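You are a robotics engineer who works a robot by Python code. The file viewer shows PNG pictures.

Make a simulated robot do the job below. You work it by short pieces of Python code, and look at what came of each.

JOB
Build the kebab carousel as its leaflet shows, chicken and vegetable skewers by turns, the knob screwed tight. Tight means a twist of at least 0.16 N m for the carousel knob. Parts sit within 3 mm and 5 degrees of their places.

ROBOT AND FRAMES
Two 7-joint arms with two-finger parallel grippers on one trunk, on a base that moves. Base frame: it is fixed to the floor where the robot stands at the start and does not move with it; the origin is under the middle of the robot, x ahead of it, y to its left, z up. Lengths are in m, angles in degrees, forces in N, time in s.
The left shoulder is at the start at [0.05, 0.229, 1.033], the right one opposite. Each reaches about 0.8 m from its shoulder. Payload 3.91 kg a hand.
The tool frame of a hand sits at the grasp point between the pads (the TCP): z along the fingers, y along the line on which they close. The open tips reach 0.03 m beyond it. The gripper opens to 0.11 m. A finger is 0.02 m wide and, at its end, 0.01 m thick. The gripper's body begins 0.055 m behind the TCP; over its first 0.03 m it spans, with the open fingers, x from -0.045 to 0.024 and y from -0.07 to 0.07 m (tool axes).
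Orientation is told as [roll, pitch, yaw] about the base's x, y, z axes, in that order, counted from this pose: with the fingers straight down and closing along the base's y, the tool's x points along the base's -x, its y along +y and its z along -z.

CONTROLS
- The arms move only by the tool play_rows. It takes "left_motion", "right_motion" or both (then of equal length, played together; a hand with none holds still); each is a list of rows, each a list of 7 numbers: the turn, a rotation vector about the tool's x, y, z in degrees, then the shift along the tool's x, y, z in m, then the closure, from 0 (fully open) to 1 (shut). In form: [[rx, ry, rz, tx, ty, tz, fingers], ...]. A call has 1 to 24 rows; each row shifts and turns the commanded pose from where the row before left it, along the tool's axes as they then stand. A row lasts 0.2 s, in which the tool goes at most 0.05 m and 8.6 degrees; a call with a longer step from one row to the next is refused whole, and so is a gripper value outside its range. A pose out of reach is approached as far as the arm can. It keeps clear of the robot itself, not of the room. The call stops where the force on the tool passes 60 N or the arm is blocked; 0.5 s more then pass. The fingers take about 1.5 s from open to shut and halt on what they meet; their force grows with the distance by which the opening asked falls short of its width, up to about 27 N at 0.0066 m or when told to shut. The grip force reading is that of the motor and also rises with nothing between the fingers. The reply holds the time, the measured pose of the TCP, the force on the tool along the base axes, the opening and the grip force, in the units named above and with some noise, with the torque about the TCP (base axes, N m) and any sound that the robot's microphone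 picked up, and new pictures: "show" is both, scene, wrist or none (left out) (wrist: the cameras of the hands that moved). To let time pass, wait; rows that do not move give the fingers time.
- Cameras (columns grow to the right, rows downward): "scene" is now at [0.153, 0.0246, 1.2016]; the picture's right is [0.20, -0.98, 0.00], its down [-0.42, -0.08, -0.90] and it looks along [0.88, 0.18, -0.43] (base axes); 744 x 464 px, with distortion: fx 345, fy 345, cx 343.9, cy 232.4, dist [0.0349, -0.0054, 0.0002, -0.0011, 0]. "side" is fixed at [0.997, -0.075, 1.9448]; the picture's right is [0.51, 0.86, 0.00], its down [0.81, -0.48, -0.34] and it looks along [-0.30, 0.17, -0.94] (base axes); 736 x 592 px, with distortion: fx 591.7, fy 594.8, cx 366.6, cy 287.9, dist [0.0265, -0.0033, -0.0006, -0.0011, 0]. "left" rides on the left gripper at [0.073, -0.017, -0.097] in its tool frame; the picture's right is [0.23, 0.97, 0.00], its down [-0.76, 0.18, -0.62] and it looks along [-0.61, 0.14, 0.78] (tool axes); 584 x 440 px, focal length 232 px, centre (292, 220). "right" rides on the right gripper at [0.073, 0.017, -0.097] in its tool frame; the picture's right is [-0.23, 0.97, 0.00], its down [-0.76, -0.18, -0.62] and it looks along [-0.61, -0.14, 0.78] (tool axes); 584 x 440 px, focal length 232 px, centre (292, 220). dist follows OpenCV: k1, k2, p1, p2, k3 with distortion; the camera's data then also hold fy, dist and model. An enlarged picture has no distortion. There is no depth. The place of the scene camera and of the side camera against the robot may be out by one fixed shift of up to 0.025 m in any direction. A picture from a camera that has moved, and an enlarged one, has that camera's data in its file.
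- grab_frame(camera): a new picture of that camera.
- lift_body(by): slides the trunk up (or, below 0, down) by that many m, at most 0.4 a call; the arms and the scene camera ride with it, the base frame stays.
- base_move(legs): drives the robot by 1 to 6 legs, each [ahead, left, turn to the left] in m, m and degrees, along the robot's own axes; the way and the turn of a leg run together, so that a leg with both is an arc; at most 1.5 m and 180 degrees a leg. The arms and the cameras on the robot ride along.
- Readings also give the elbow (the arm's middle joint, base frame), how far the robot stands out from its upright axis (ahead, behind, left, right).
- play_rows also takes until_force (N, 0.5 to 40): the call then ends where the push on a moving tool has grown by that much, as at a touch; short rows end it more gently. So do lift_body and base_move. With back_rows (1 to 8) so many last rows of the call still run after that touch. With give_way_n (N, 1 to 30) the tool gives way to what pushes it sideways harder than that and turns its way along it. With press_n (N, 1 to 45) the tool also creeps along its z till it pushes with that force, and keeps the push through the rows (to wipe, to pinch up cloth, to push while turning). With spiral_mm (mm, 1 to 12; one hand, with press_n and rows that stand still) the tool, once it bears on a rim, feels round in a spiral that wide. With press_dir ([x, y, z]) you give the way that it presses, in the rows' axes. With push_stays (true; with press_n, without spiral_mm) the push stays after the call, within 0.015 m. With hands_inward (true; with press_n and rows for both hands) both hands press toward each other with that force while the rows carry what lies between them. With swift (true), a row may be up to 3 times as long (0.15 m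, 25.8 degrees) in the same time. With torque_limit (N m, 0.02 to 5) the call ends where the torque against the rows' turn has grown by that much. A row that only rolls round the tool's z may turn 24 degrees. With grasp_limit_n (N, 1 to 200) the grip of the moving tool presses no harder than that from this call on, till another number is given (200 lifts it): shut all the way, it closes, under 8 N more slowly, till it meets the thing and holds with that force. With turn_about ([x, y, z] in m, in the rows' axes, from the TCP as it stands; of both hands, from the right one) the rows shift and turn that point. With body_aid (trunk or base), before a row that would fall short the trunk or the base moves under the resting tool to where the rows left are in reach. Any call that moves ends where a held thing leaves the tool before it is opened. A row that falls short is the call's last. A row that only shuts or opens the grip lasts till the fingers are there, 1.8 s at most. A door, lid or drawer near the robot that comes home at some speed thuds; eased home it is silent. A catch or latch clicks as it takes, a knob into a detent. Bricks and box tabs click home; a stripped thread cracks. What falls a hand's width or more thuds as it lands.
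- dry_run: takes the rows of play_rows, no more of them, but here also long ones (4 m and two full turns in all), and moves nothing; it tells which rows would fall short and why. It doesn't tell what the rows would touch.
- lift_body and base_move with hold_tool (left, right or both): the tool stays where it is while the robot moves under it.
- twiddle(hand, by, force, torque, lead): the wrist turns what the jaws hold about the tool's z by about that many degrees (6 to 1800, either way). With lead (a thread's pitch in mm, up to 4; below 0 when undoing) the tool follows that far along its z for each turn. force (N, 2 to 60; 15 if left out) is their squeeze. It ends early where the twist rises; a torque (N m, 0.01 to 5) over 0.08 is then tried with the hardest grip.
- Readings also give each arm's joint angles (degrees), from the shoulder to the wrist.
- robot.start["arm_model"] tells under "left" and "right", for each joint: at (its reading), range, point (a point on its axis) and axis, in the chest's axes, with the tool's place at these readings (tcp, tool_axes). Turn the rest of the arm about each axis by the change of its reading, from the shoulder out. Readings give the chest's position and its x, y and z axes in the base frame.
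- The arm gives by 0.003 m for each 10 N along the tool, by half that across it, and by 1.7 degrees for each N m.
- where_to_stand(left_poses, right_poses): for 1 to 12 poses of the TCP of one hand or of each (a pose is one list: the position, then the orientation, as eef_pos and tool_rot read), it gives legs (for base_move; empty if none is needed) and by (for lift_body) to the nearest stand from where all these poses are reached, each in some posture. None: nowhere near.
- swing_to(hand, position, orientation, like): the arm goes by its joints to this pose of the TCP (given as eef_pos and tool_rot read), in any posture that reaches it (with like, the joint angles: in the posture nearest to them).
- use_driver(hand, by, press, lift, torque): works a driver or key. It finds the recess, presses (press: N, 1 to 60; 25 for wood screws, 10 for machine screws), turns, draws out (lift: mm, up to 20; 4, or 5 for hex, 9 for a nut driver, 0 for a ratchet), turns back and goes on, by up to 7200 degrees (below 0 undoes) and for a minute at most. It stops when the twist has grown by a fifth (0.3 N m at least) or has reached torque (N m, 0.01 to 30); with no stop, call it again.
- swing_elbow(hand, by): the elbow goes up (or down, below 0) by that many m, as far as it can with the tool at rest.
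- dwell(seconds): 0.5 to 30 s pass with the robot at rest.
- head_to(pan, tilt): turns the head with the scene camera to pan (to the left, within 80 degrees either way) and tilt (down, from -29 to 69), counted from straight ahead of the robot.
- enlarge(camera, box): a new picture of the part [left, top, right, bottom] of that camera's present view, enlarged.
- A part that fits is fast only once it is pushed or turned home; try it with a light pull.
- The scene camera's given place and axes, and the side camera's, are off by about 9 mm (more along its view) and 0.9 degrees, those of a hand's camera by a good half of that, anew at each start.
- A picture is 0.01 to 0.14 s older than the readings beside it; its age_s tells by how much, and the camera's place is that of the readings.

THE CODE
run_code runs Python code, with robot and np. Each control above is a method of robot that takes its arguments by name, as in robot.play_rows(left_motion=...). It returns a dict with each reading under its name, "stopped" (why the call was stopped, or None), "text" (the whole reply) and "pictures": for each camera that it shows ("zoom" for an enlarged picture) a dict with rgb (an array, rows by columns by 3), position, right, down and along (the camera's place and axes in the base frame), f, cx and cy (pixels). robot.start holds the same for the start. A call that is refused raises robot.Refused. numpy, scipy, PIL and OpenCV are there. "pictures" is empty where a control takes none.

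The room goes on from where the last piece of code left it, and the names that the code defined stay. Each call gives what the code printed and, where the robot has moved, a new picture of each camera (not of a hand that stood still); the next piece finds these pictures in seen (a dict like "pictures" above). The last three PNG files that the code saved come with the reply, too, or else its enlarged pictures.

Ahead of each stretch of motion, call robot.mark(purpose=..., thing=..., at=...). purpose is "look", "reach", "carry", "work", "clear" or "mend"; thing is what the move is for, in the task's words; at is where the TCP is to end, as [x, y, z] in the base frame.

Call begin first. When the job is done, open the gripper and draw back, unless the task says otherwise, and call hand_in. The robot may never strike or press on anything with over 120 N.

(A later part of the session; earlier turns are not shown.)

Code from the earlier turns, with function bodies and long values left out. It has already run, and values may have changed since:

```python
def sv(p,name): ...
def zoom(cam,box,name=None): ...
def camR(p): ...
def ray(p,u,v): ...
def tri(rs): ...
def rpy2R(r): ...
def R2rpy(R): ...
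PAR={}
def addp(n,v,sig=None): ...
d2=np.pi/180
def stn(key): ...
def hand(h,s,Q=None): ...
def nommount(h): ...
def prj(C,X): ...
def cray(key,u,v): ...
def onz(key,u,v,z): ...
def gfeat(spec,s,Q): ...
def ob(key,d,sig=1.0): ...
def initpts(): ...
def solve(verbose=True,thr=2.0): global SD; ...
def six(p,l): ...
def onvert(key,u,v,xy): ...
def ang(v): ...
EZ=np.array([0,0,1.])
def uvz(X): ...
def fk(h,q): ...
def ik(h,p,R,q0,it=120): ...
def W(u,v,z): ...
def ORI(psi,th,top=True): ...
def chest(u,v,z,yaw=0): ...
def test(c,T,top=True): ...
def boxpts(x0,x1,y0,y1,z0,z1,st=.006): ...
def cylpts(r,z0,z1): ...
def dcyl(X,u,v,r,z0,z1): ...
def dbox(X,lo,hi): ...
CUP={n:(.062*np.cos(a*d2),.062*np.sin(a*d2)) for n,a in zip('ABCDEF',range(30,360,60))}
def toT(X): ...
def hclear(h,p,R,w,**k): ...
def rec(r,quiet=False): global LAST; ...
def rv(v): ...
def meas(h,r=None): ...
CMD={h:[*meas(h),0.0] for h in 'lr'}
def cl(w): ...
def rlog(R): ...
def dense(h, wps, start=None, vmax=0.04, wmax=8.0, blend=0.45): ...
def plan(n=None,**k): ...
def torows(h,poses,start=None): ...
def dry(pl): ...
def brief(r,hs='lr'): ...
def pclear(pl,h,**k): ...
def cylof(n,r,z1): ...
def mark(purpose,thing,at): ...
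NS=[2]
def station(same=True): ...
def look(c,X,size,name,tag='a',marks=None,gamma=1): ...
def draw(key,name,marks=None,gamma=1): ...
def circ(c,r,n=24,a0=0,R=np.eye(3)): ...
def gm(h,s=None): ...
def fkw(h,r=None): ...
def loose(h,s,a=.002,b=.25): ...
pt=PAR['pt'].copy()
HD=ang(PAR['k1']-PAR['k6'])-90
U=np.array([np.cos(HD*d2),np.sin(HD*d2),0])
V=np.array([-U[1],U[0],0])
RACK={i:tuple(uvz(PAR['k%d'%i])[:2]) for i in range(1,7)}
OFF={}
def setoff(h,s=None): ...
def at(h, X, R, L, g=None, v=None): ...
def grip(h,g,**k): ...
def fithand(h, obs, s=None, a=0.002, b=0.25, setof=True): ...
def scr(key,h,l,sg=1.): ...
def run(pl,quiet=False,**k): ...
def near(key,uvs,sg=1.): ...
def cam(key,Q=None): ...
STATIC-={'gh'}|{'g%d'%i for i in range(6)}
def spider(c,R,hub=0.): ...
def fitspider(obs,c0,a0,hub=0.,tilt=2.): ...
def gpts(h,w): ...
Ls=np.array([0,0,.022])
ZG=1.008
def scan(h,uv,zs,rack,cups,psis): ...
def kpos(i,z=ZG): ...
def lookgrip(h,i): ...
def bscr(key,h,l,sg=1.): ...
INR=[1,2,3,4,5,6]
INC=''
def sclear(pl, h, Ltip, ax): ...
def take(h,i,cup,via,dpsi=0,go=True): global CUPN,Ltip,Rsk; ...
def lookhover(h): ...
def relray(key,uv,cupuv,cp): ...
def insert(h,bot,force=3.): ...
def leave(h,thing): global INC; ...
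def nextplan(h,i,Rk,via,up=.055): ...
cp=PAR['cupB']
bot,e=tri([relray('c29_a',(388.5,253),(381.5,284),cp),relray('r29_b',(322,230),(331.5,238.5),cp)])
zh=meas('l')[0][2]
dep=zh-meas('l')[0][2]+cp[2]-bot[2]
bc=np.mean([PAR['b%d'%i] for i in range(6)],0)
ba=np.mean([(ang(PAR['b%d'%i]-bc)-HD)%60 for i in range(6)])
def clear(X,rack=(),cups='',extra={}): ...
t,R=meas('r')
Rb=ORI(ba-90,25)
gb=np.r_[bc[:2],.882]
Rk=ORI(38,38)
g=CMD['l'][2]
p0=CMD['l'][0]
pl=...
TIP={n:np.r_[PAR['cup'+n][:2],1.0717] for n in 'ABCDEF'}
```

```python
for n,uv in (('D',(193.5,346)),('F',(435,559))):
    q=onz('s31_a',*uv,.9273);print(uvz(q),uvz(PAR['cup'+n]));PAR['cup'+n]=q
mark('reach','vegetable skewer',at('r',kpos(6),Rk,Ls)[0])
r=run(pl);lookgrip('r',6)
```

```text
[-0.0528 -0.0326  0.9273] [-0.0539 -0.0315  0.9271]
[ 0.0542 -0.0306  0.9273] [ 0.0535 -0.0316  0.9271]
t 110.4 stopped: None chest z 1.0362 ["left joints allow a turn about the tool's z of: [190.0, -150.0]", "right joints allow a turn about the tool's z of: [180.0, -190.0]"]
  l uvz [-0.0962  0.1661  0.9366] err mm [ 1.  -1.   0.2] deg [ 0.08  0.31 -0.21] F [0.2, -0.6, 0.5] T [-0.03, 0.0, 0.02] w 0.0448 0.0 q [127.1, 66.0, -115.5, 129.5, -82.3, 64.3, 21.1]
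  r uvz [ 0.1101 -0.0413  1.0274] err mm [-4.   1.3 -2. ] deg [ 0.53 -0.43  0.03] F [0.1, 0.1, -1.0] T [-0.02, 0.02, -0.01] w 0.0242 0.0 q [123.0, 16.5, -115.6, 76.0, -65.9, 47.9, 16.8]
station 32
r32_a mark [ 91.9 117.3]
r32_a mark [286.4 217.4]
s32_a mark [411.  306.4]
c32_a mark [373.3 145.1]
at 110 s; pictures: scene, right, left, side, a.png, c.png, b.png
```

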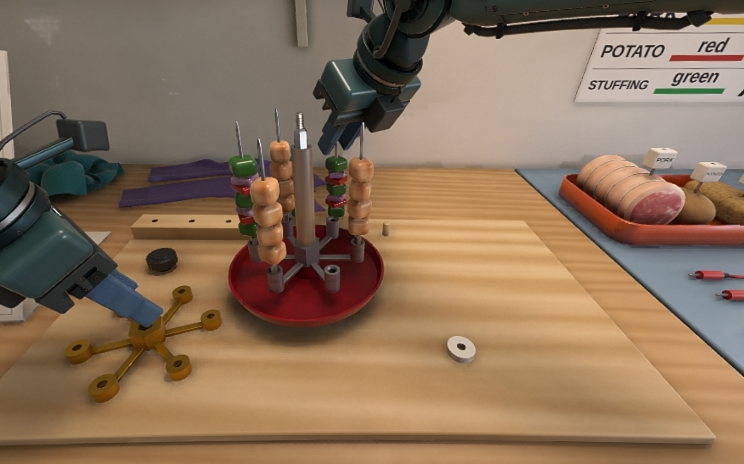

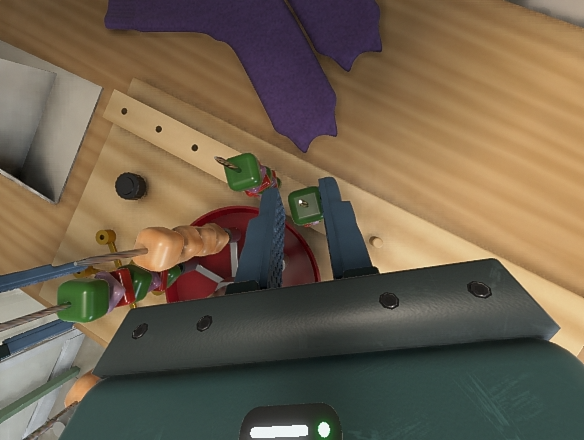

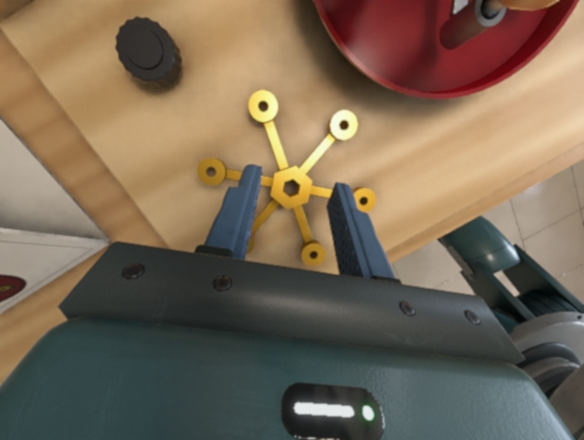

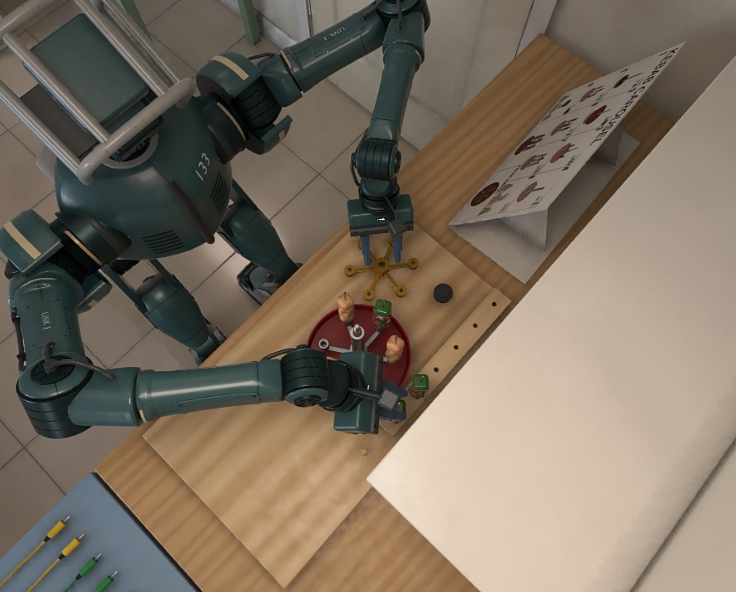

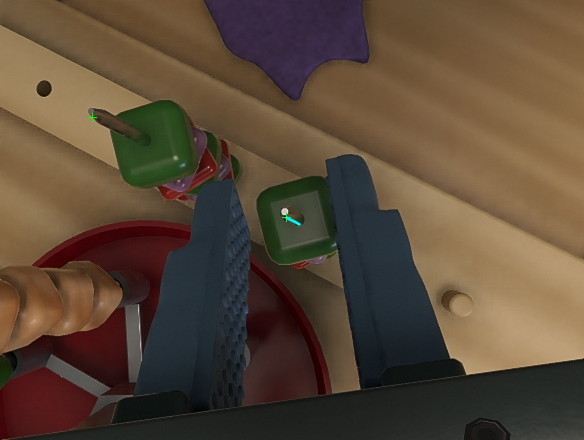

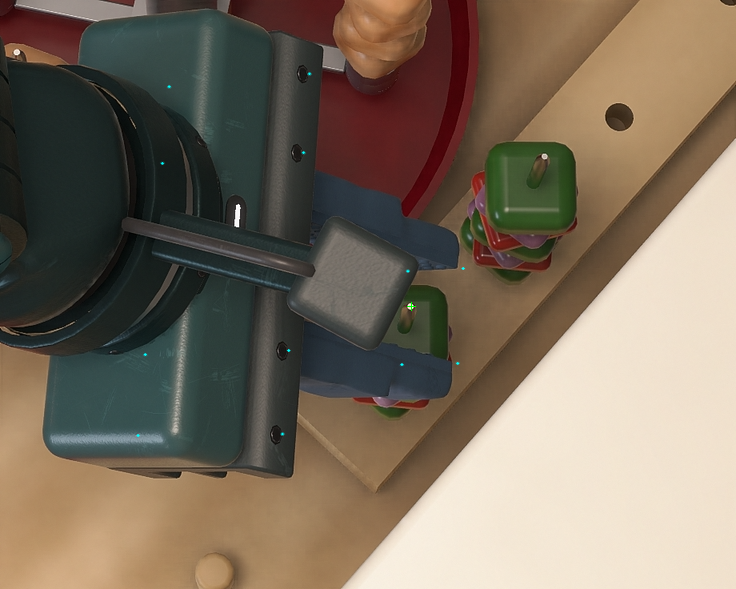

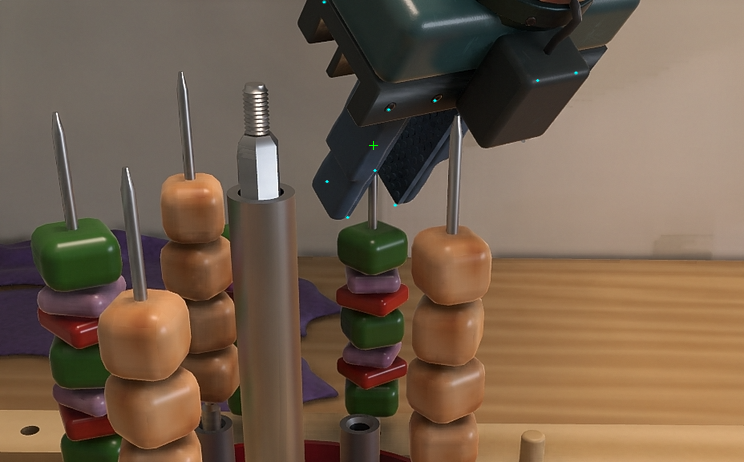

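```python
fithand('r',scr('s32_a','r',[(303,73.5),(297,152.5),(282,350.5),(276,434)])+bscr('c32_a','r',[(390.5,106.5),(437,97),None,None])+near('r32_a',[(284.5,212),(91.5,111.5)]))
take('r',6,'D',[(.075,-.10),(0,-.132),(-.062,-.09)],dpsi=14)
cp=PAR['cupD'];look('l',cp+EZ*.01,.15,'d.png',tag='b',marks=[np.array([PAR['cup'+n] for n in 'ABCDEF'])])
```

```text
k6 k5 fit [-0.7062 -1.4531  1.0214] [-0.0306  0.125  -0.0416] res [ 0.4 -0.3  0.4 -0.2  0.3 -0.2 -0.1 -0.1  1.   0.1  1.   0.6  0.1 -0.7  0.1  1. ]
OFF r [-4.7279 -0.1996 -0.967 ] [ 0.4979 -0.3047 -0.0158]
tip in tool [0.009  0.0011 0.0099]
20 rows; hand (0.0221, 'E', 0) skewer ([(0.0049, 'cupD', 19)], [(0.0184, 'E', 15)])
t 111.2 stopped: None chest z 1.0362 ["right joints allow a turn about the tool's z of: [180.0, -190.0]"]
  r uvz [ 0.1131 -0.0439  1.0265] err mm [-1.3  0.2 -2.9] deg [ 0.53 -0.43  0.03] F [0.0, -0.3, 0.9] T [-0.03, 0.02, 0.01] w 0.0026 26.5 q [122.9, 16.6, -115.6, 75.8, -65.9, 48.0, 16.5]
t 115.3 stopped: None chest z 1.0342 ["right joints allow a turn about the tool's z of: [190.0, -200.0]"]
  r uvz [-0.0611 -0.0436  1.0972] err mm [-4.7 -0.8 -2.7] deg [ 0.52 -0.23  0.25] F [-0.9, -0.4, -0.8] T [0.04, 0.02, -0.02] w 0.0026 27.0 q [138.7, 31.4, -107.4, 106.5, -60.5, 52.9, 20.3]
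station 33
r33_a mark [280.7 213.4]
s33_a mark [416.2 268.9]
s33_a mark [459.9 426.7]
c33_a mark [374.2 288. ]
at 115 s; pictures: scene, right, side, c.png, b.png, d.png
```

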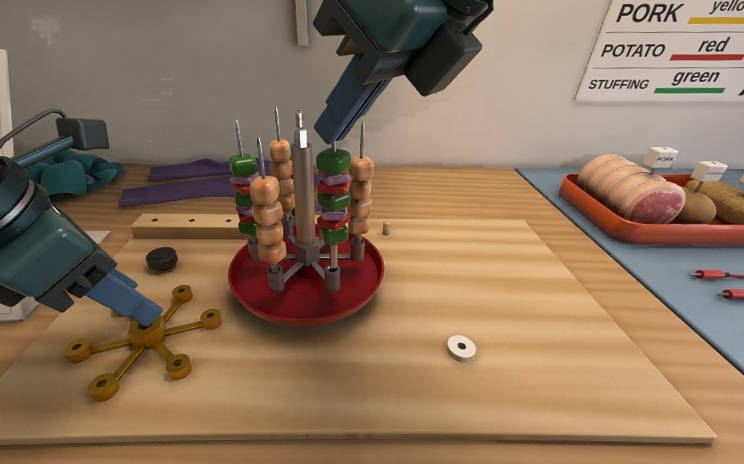

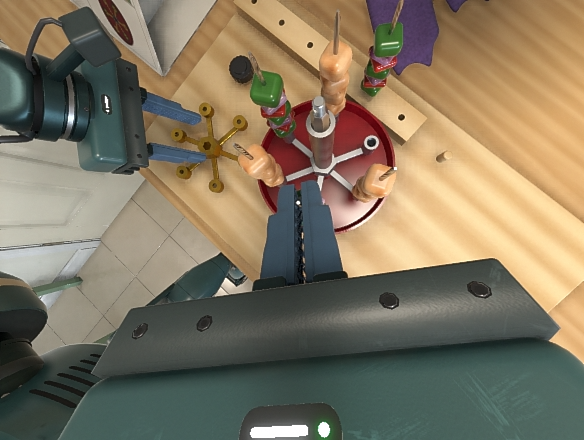

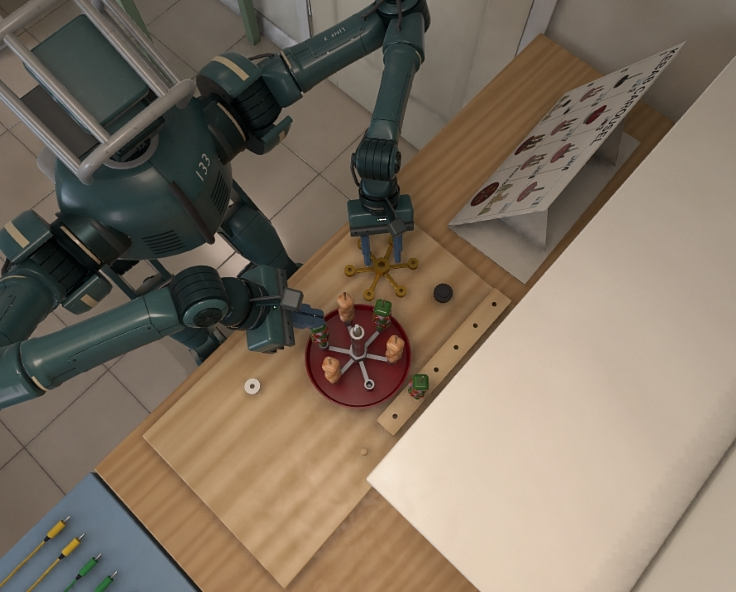

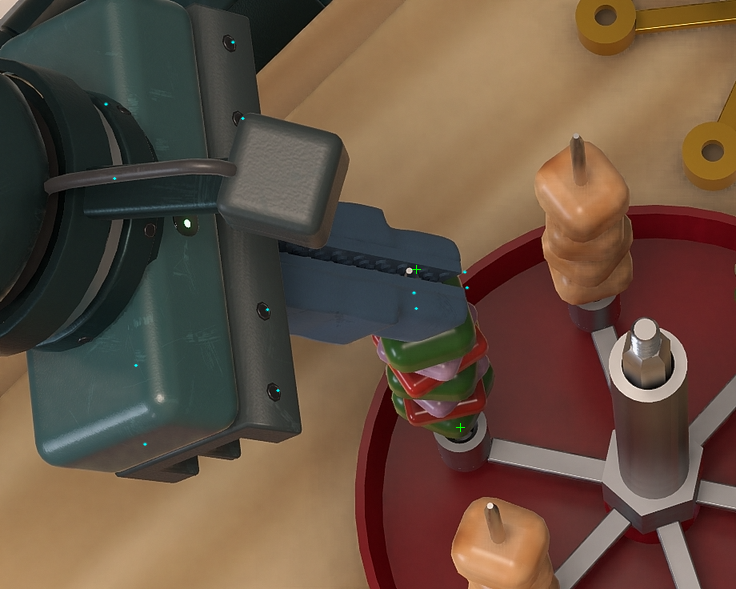

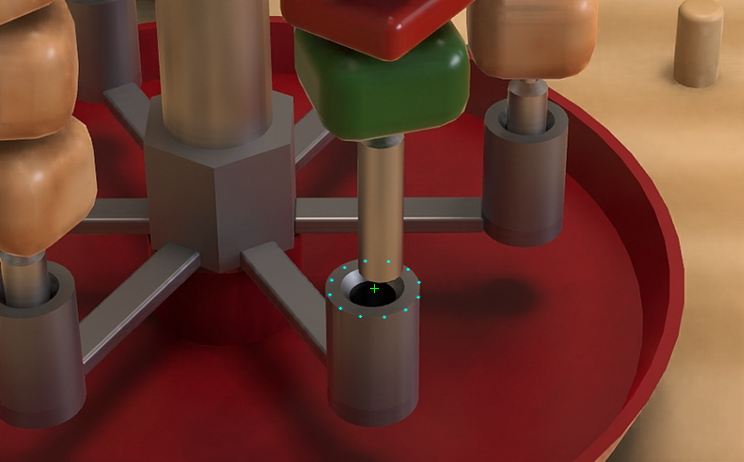

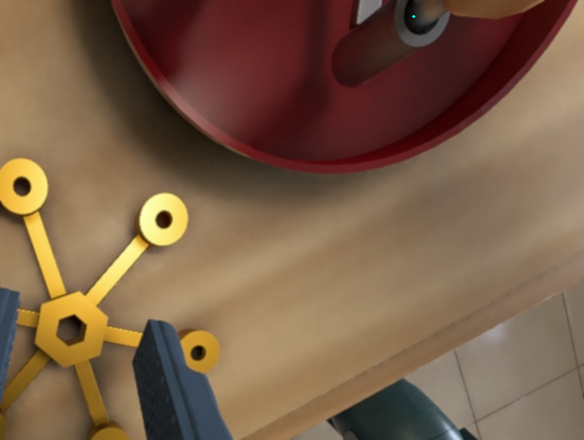

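```python
def insert(h,bot,force=2.5,depth=.0205):
    cp=PAR['cup'+CUPN];d=cp-bot;print('stem offset uv mm',np.round(np.array([-d@U,-d@V,-d[2]])*1e3,1));assert np.linalg.norm(d[:2])<.005 and -.012<d[2]<0
    p=CMD[h][0]+d
    r=run(plan(blend=0,**{h:[(p+EZ*.002,None,None,.005),(p-EZ*depth,None,None,.005)]}),until_force=force)
    print('depth mm',round((zh-meas(h)[0][2]+d[2])*1e3,1))
    station();look('c',cp+EZ*.065,.33,'b.png',marks=[cp+EZ*.07,cp+EZ*.11])
draw('r33_a','a.png')
fithand('r',scr('s33_a','r',[(229,43),None,(263,311),(273.5,392)])+near('r33_full',[(371,142),(206.5,108),(177.5,133.5),(182.5,172),(216,186.5),(318,102.5)],.6))
t,R,_=hand('r','33');tip=t+R@Ltip;print(uvz(tip),uvz(onz('s33_a',409,271,tip[2])),uvz(cp))
o,d=relray('c33_a',(381,267.5),(372.5,287),cp);bot=o+d*(tip[2]-.1643-o[2])/d[2];print(uvz(bot))
```

```text
cupF b4 b5 b0 b1 pt fit [ 0.1524 -1.035   1.3328] [ 0.0244  0.1828 -0.0266] res [-0.3 -0.4  0.2  0.1  0.1  0.1  1.1  0.9 -1.5  1.4  0.5  1.   0.2 -0.7 -0.9 -2.  -0.1 -0.4]
OFF r [-4.5023 -1.8501 -1.318 ] [ 0.5475 -0.0517  0.2212]
[-0.0531 -0.0342  1.0963] [-0.0535 -0.0345  1.0963] [-0.0528 -0.0326  0.9273]
[-0.0531 -0.0341  0.932 ]
at 115 s; pictures: a.png
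```

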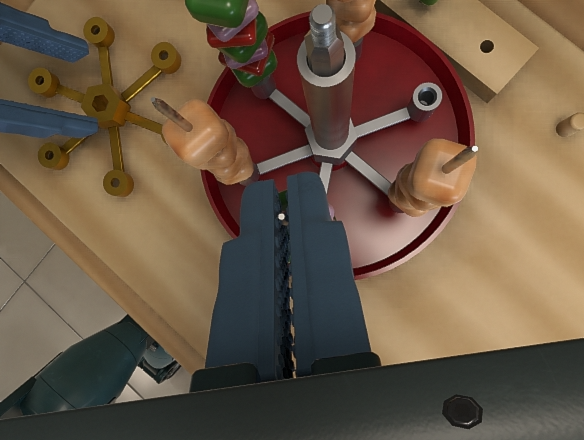

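```python
zh=meas('r')[0][2];insert('r',bot)
for th in (33,35,38,40):
    print('  ',th,[(ps,)+min(hclear('r',W(*RACK[5],z)-ORI(ps,th)@Ls,ORI(ps,th),.024,cups='ABCDE') for z in (ZG+.002,ZG+.035)) for ps in (35,42,50,56,62,70)])
```

```text
stem offset uv mm [-0.3 -1.5  4.7]
t 117.4 stopped: stopped in row 6 (right hand): the force on the tool changed by as much as was asked; the commanded pose now lies on the row's line, as far along as the tool got chest z 1.0342 ["right joints allow a turn about the tool's z of: [190.0, -200.0]", "stopped in row 6 (right hand): the force on the tool changed by as much as was asked; the commanded pose now lies on the row's line, as far along as the tool got"]
  r uvz [-0.0602 -0.0427  1.0718] err mm [-3.9 -1.3 -2.8] deg [ 0.59 -0.34  0.19] F [-0.6, -0.1, 0.7] T [0.01, 0.12, -0.01] w 0.0026 27.1 q [137.3, 31.5, -109.3, 109.3, -63.9, 49.6, 22.6]
depth mm 20.7
station 34
c34_a mark [372.3 221.8]
c34_a mark [371.9 137.6]
   33 [(35, -0.0017, 'A'), (42, 0.0011, 'A'), (50, 0.005, 'A'), (56, 0.0086, 'A'), (62, 0.0082, 'shelf'), (70, 0.0069, 'shelf')]
   35 [(35, 0.0, 'A'), (42, 0.002, 'A'), (50, 0.0057, 'A'), (56, 0.0093, 'A'), (62, 0.0109, 'shelf'), (70, 0.0089, 'shelf')]
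   38 [(35, -0.0009, 'A'), (42, 0.001, 'A'), (50, 0.0057, 'A'), (56, 0.0096, 'A'), (62, 0.0141, 'A'), (70, 0.0119, 'shelf')]
   40 [(35, -0.0011, 'A'), (42, -0.0011, 'post'), (50, 0.0061, 'A'), (56, 0.0103, 'A'), (62, 0.015, 'A'), (70, 0.0141, 'shelf')]
at 117 s; pictures: scene, right, side, b.png
```

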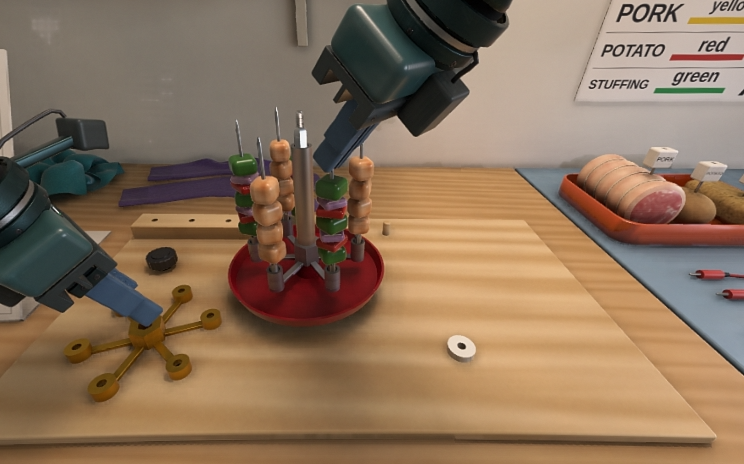

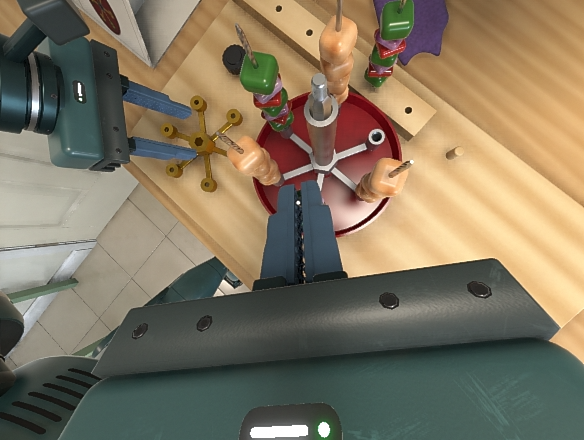

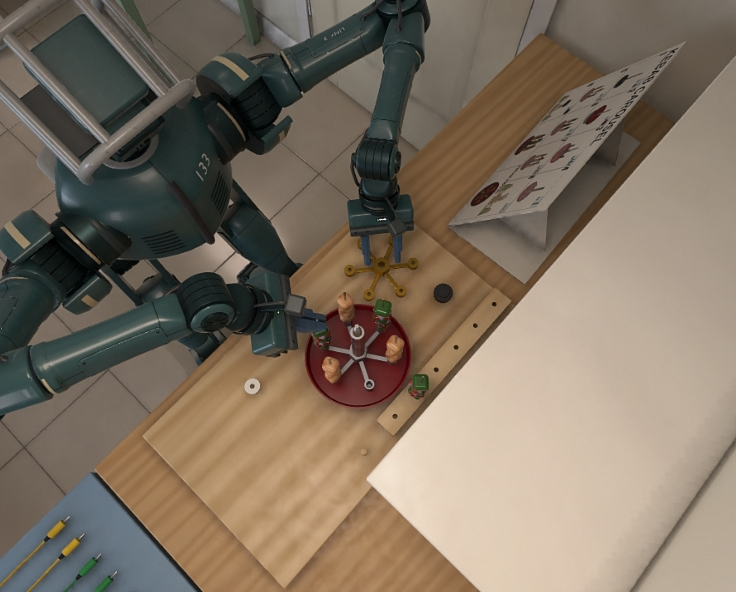

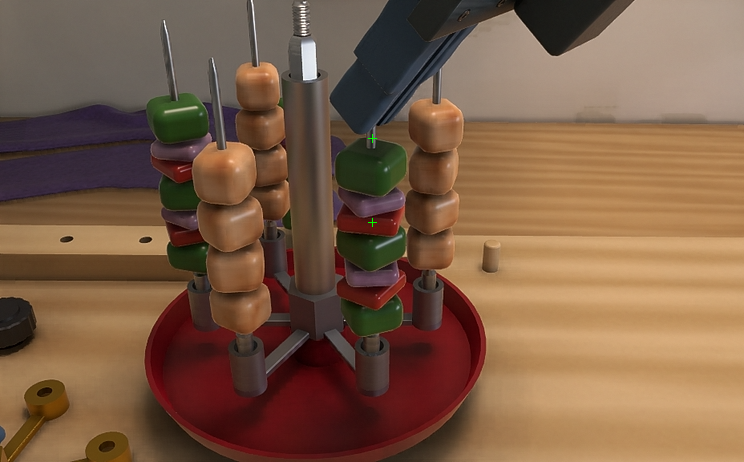

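```python
Rk=ORI(65,40)
p0=CMD['r'][0];g=CMD['r'][2];CMD['r'][2]=cl(.022)
pl=plan(blend=.55,vmax=.034,r=[(p0+EZ*.05-V*.008-U*.005,None,None,.025),at('r',W(.01,-.075,1.108),ORI(56,39),Ls),at('r',W(.075,-.05,1.085),Rk,Ls,cl(.024)),at('r',kpos(5)-Rk[:,2]*.04+U*.003,Rk,Ls),at('r',kpos(5),Rk,Ls,None,.018)]);CMD['r'][2]=g
a=[hclear('r',p+OFF['r'][0],R,.11*(1-g),rack=INR,cups=INC+CUPN,extra={'tube':(0,0,.011,.9,1.045)}) for p,R,g in pl['r']];print(a)
assert min(a)[0]>.004 and min(x for x in a if x[1] not in('D','k5'))[0]>.011
leave('r','vegetable skewer')
mark('reach','vegetable skewer',at('r',kpos(5),Rk,Ls)[0])
r=run(pl);lookgrip('r',5)
```

```text
[(0.007, 'D'), (0.0068, 'D'), (0.0118, 'D'), (0.0209, 'D'), (0.0238, 'E'), (0.0197, 'E'), (0.0261, 'E'), (0.0398, 'E'), (0.0366, 'shelf'), (0.0233, 'A'), (0.0096, 'k5'), (0.0093, 'k5'), (0.0062, 'k5'), (0.0053, 'k5')]
t 117.9 stopped: None chest z 1.0342 ["right joints allow a turn about the tool's z of: [190.0, -200.0]"]
  r uvz [-0.0603 -0.0427  1.0717] err mm [-4.6 -1.9 -1.4] deg [ 0.59 -0.34  0.19] F [0.5, 0.0, 0.0] T [0.02, 0.0, 0.01] w 0.0214 0.0 q [137.3, 31.5, -109.3, 109.3, -63.9, 49.6, 22.6]
t 121.0 stopped: None chest z 1.0343 ["right joints allow a turn about the tool's z of: [220.0, -150.0]"]
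  r uvz [0.1153 0.0078 1.0265] err mm [-3.1 -1.6  0.3] deg [ 0.68 -0.53  0.14] F [0.5, -0.3, -0.2] T [-0.01, -0.01, -0.01] w 0.0246 0.1 q [111.1, 11.3, -101.5, 59.5, -55.2, 56.4, -21.7]
station 35
r35_a mark [157.8  34.7]
r35_a mark [284.9 214.2]
r35_a mark [425.1 411.4]
s35_a mark [416.3 275.6]
c35_a mark [364.9 145.8]
at 121 s; pictures: scene, right, side, a.png, c.png, b.png
```

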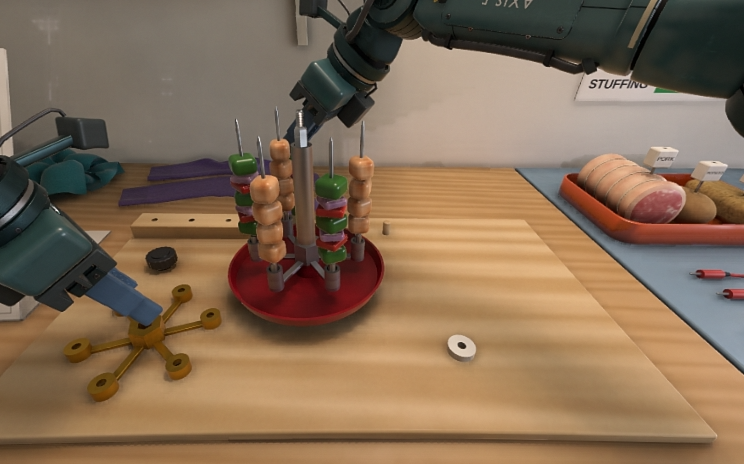

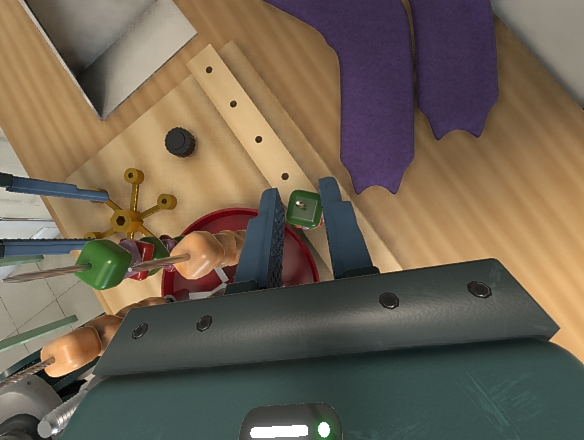

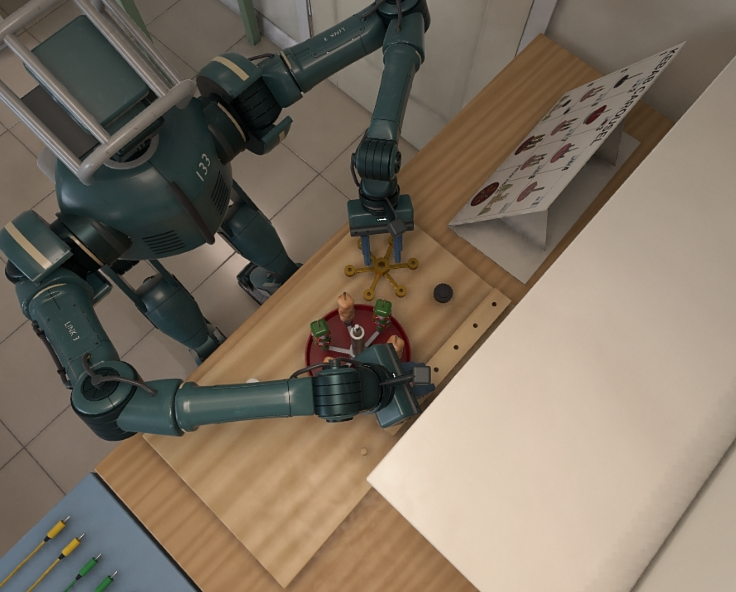

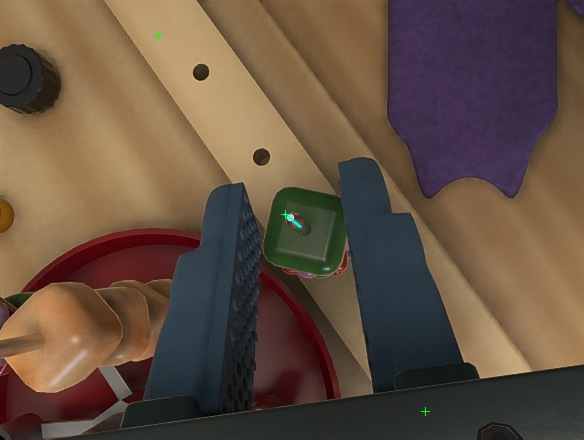

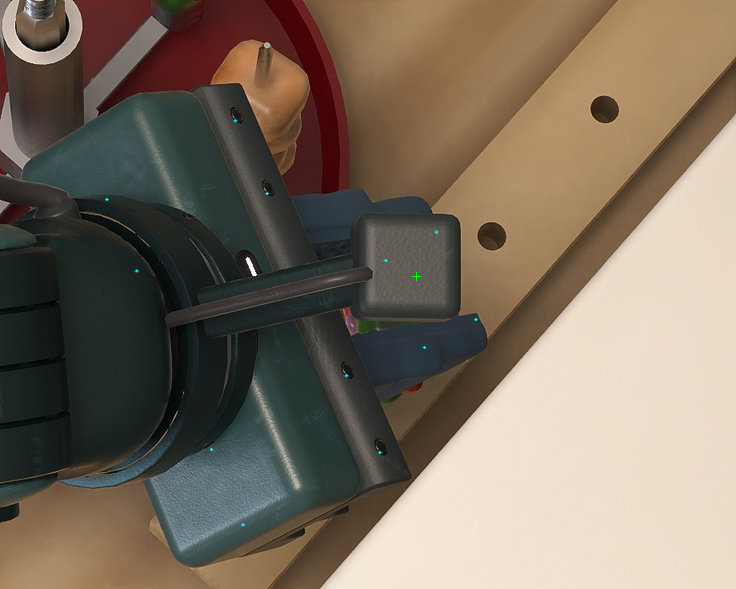

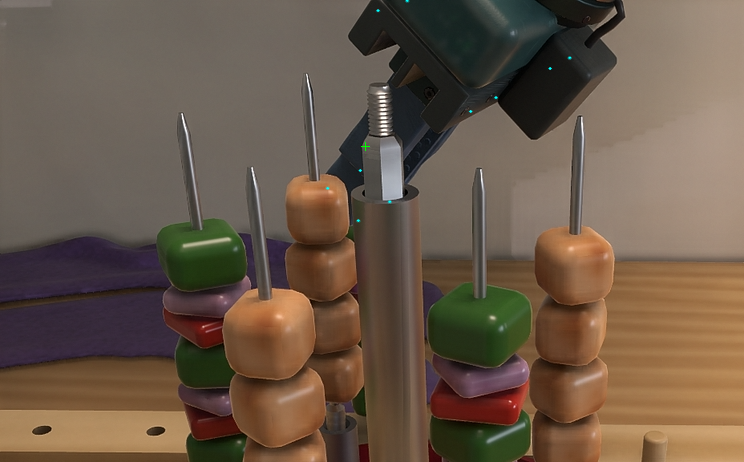

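```python
for i in range(1,7): PAR['hole%d'%i]=np.r_[PAR['k%d'%i][:2],.882]
print(uvz(onz('s35_a',491,236,.882)),uvz(PAR['hole4']),uvz(onz('s35_a',604.5,109.5,.882)),uvz(PAR['hole3']))
STATIC|={'hole%d'%i for i in (1,2,3,4,6)}
fithand('r',scr('s35_a','r',[(237,116),(268,188),(347.5,370),(381,446.5)])+near('r35_a',[(290,217.5),(261.5,157),(201,72.5)])+near('r35_full',[(209,69.5),(233.5,103.5),(132.5,174.5),(165,201)],.7))
take('r',5,'F',[(.10,-.022)],dpsi=10)
axt=Rsk.T@EZ;axt[1]=0;axt/=np.linalg.norm(axt)
look('r',W(.03,.05,.95),.42,'d.png',tag='b')
```

```text
[0.1195 0.0771 0.882 ] [0.1198 0.0766 0.882 ] [0.1196 0.1332 0.882 ] [0.1198 0.1325 0.882 ]
k5 hole4 hole3 hole1 hole2 b4 b3 fit [-0.9748  0.8639 -0.0158] [-0.189   0.1422 -0.1054] res [ 0.1 -0.8  0.7 -0.   0.2  0.2 -0.   0.5 -0.3 -1.2  0.3 -0.5  0.9 -0.3  1.7  1.3  0.9  0.9 -2.5  0.4 -1.1 -0.5]
OFF r [-4.0363 -0.7529  0.3133] [ 0.4909 -0.393   0.031 ]
tip in tool [ 0.0098 -0.0003  0.0086]
12 rows; hand (0.0129, 'shelf', 4) skewer ([(0.0049, 'cupF', 11)], [(0.019, 'dish', 4)])
t 121.8 stopped: None chest z 1.0343 ["right joints allow a turn about the tool's z of: [220.0, -150.0]"]
  r uvz [0.1151 0.008  1.0265] err mm [-3.4 -1.5  0.3] deg [ 0.7  -0.38  0.06] F [-0.3, -0.3, -0.7] T [0.05, 0.05, 0.01] w 0.0027 26.9 q [111.0, 11.3, -101.5, 59.5, -55.1, 56.4, -21.7]
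t 124.3 stopped: None chest z 1.0344 ["right joints allow a turn about the tool's z of: [230.0, -150.0]"]
  r uvz [ 0.0501 -0.0441  1.0959] err mm [-4.4 -1.9 -0.7] deg [ 0.5  -0.58  0.07] F [0.0, -0.9, -0.4] T [-0.01, 0.0, 0.01] w 0.0027 27.1 q [118.3, 23.8, -97.0, 72.6, -49.5, 65.7, -27.4]
station 36
r36_a mark [283.2 207.3]
s36_a mark [414.5 256.8]
s36_a mark [412.5 374.6]
c36_a mark [374.9 280.3]
at 124 s; pictures: scene, right, side, c.png, b.png, d.png
```

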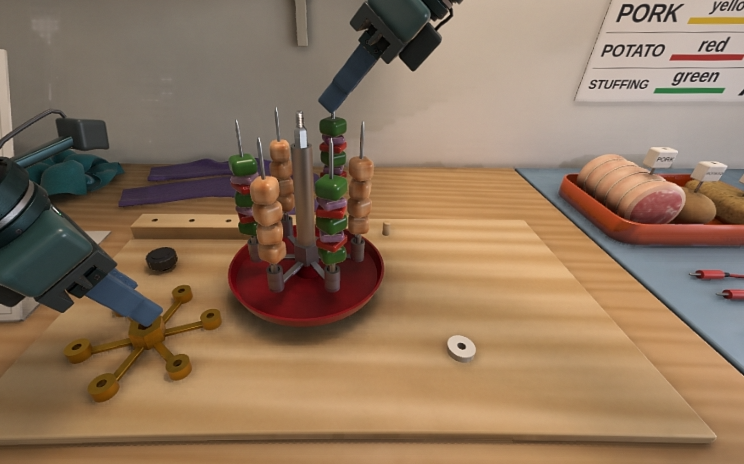

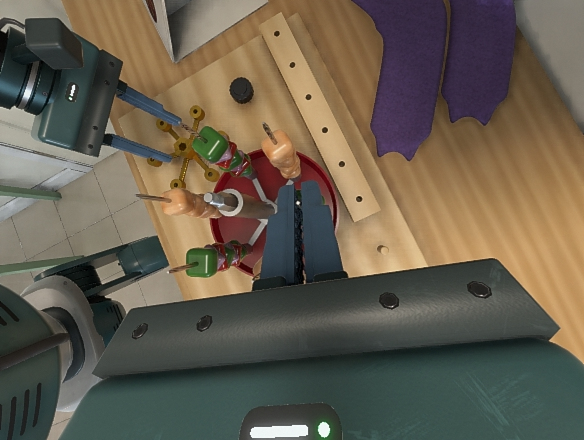

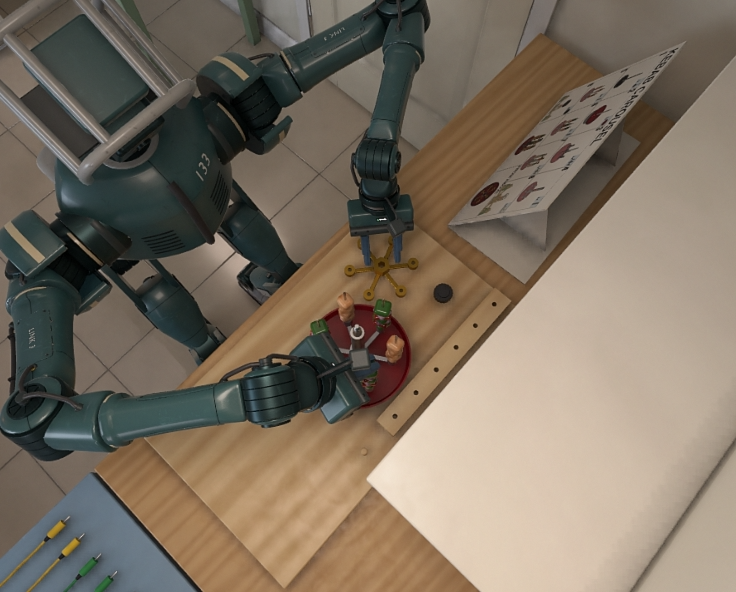

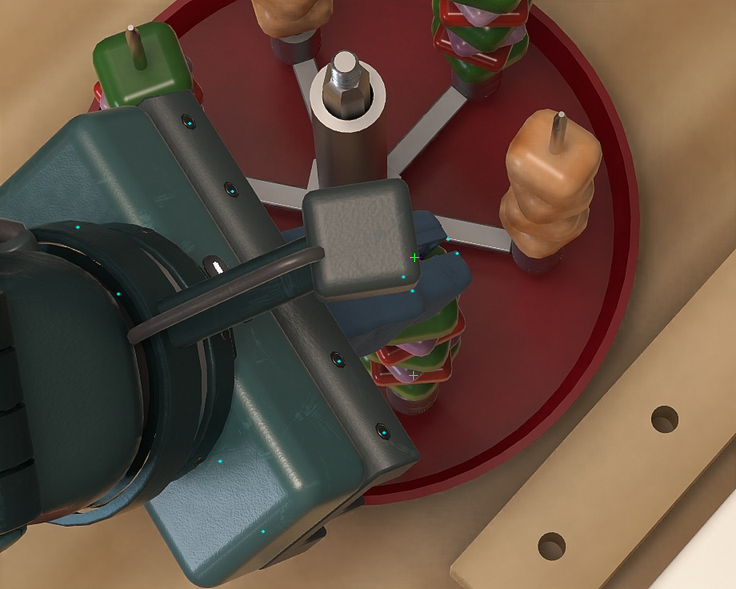

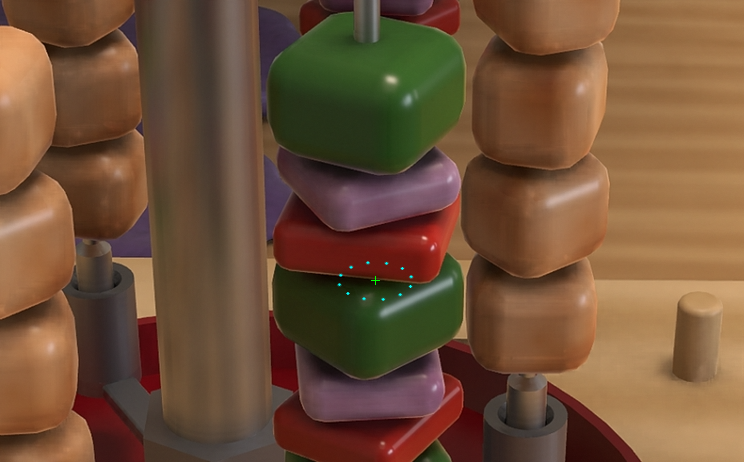

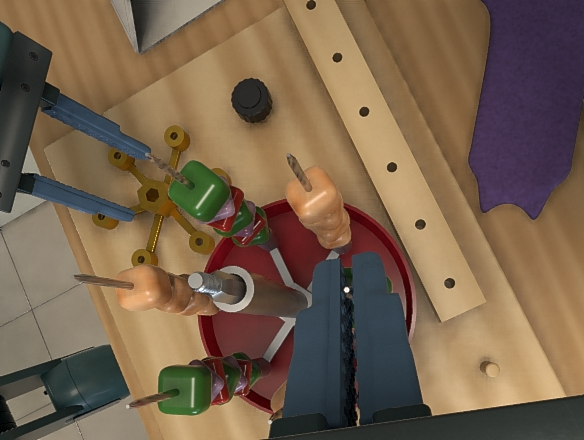

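```python
STATIC.add('hole5')
for i in range(1,7): PAR['hole%d'%i]=np.r_[PAR['k%d'%i][:2],.882]+V*.0006-U*.0003
fithand('r',scr('s36_a','r',[(187.5,121.5),(230.5,189),(337,359),(382.5,431.5)])+near('r36_b',[(311,5),(337,57.5),(364,111.5),(392,167),(420,224.5),(449.5,283),(196,281),(175,135.5),(118,156.5)],.8))
t,R,_=hand('r','36');tip=t+R@Ltip;bot=tip-R@axt*.1643;cp=PAR['cupF'];print(uvz(tip),uvz(onz('r36_b',346.5,289.5,tip[2])),uvz(bot),uvz(cp))
look('s',cp+V*.025,.1,'a.png',tag='b',marks=[circ(cp-EZ*.026,.008,16),circ(PAR['cupA']-EZ*.026,.008,16)],gamma=.6)
look('c',tip-EZ*.05,.22,'b.png',tag='b',marks=[np.array([tip-R@axt*z for z in np.arange(0,.16,.01)])])
```

```text
hole1 hole2 hole3 hole4 hole5 hole6 pt b4 b5 fit [-0.6298 -0.0223 -0.0427] [ 0.0423  0.1631 -0.1527] res [ 0.9 -0.4  0.4  0.1  0.2  0.3 -0.6 -0.5  0.9  1.1  0.7  0.6  0.2  0.4 -0.4  0.2  0.1 -0.9  0.  -1.1 -0.3 -1.  -1.   0.3 -0.3 -1. ]
OFF r [-5.0425 -1.9383 -0.79  ] [ 0.5463 -0.4213 -0.0806]
[ 0.053  -0.0315  1.0956] [ 0.0527 -0.0316  1.0956] [ 0.054  -0.0316  0.9313] [ 0.0542 -0.0306  0.9273]
at 124 s; pictures: a.png, b.png
```

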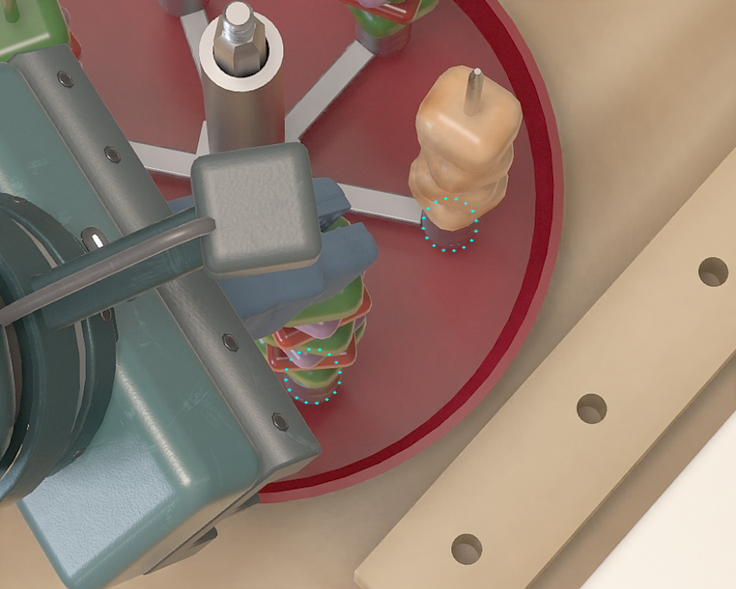

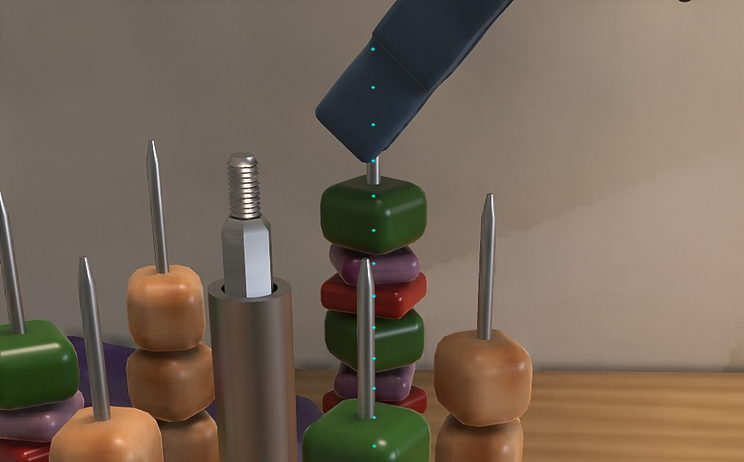

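```python
zh=meas('r')[0][2];insert('r',bot)
dep=zh-meas('r')[0][2]+cp[2]-bot[2];assert dep>.017
wa=PAR['wash'];Rw=ORI(50,12);Lw=np.array([-.002,0,.026]);gw=np.r_[wa[:2],.8685]
fb=str(NS[0])
t,R=meas('l');OFF['l']=(t-CMD['l'][0],R@CMD['l'][1].T);print(OFF['l'][0])
p0=CMD['r'][0];g=CMD['r'][2];CMD['r'][2]=cl(.022)
pl=plan(blend=.55,vmax=.034,r=[(p0-CMD['r'][1][:,2]*.05+EZ*.008,None,None,.025),at('r',W(.01,-.135,1.085),ORI(65,28),Lw,cl(.03)),at('r',W(-.085,-.175,1.0),Rw,Lw,cl(.044)),at('r',gw+EZ*.03,Rw,Lw)]);CMD['r'][2]=g
a=[hclear('r',p+OFF['r'][0],R,.11*(1-g),cups='ABCDEF',extra={'dish':(0,0,.096,.86,.894)}) for p,R,g in pl['r']];print(a)
assert min(a)[0]>.003 and min(x for x in a if x[1] not in('F',))[0]>.011 and 'every row' in dry(pl)['text']
leave('r','vegetable skewer')
mark('reach','carousel washer',at('r',gw,Rw,Lw)[0])
r=run(pl)
station()
look('c',W(0,0,.995),.34,'b.png',marks=[np.array(list(TIP.values()))])
look('s',W(0,0,1.05),.2,'c.png',marks=[np.array(list(TIP.values())),pt])
look('l',PAR['bh'],.22,'a.png',marks=[np.array([PAR['b%d'%i] for i in range(6)])])
```

```text
stem offset uv mm [-0.2 -1.   4. ]
t 125.8 stopped: None chest z 1.0344 ["right joints allow a turn about the tool's z of: [230.0, -150.0]"]
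  r uvz [ 0.0508 -0.0426  1.072 ] err mm [-4.1 -1.2 -0.2] deg [ 0.5  -0.51  0.04] F [-0.2, -0.5, -0.9] T [-0.01, 0.06, 0.02] w 0.0027 27.3 q [116.4, 24.7, -97.8, 75.3, -50.9, 62.8, -27.0]
depth mm 19.9
station 37
c37_a mark [372.  220.8]
c37_a mark [371.6 131.1]
[ 0.0011 -0.0011  0.0005]
[(0.0081, 'F'), (0.0084, 'F'), (0.0158, 'F'), (0.0209, 'E'), (0.0263, 'E'), (0.041, 'E'), (0.0549, 'E'), (0.0618, 'E'), (0.0807, 'E'), (0.0881, 'E'), (0.0733, 'E'), (0.0644, 'E'), (0.0493, 'board'), (0.0327, 'board'), (0.0309, 'board')]
15 rows; every row is in reach
t 126.6 stopped: None chest z 1.0344 ["right joints allow a turn about the tool's z of: [230.0, -150.0]"]
  r uvz [ 0.0511 -0.0431  1.0722] err mm [-3.7 -1.6  0. ] deg [ 0.5  -0.51  0.04] F [-0.3, 0.1, 0.2] T [-0.03, -0.01, 0.01] w 0.0217 0.0 q [116.4, 24.7, -97.7, 75.2, -50.9, 62.9, -27.0]
t 130.2 stopped: None chest z 1.0344 ["right joints allow a turn about the tool's z of: [160.0, -190.0]"]
  r uvz [-0.1057 -0.1702  0.9207] err mm [-2.3 -0.7 -4.4] deg [ 0.55 -0.42  0.12] F [-0.3, -0.1, 0.1] T [0.0, -0.04, 0.0] w 0.043 0.0 q [128.5, 44.0, -119.0, 123.0, -71.6, 64.5, 20.3]
station 38
s38_a mark [369.5 266.2]
at 130 s; pictures: scene, right, side, b.png, c.png, a.png
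```

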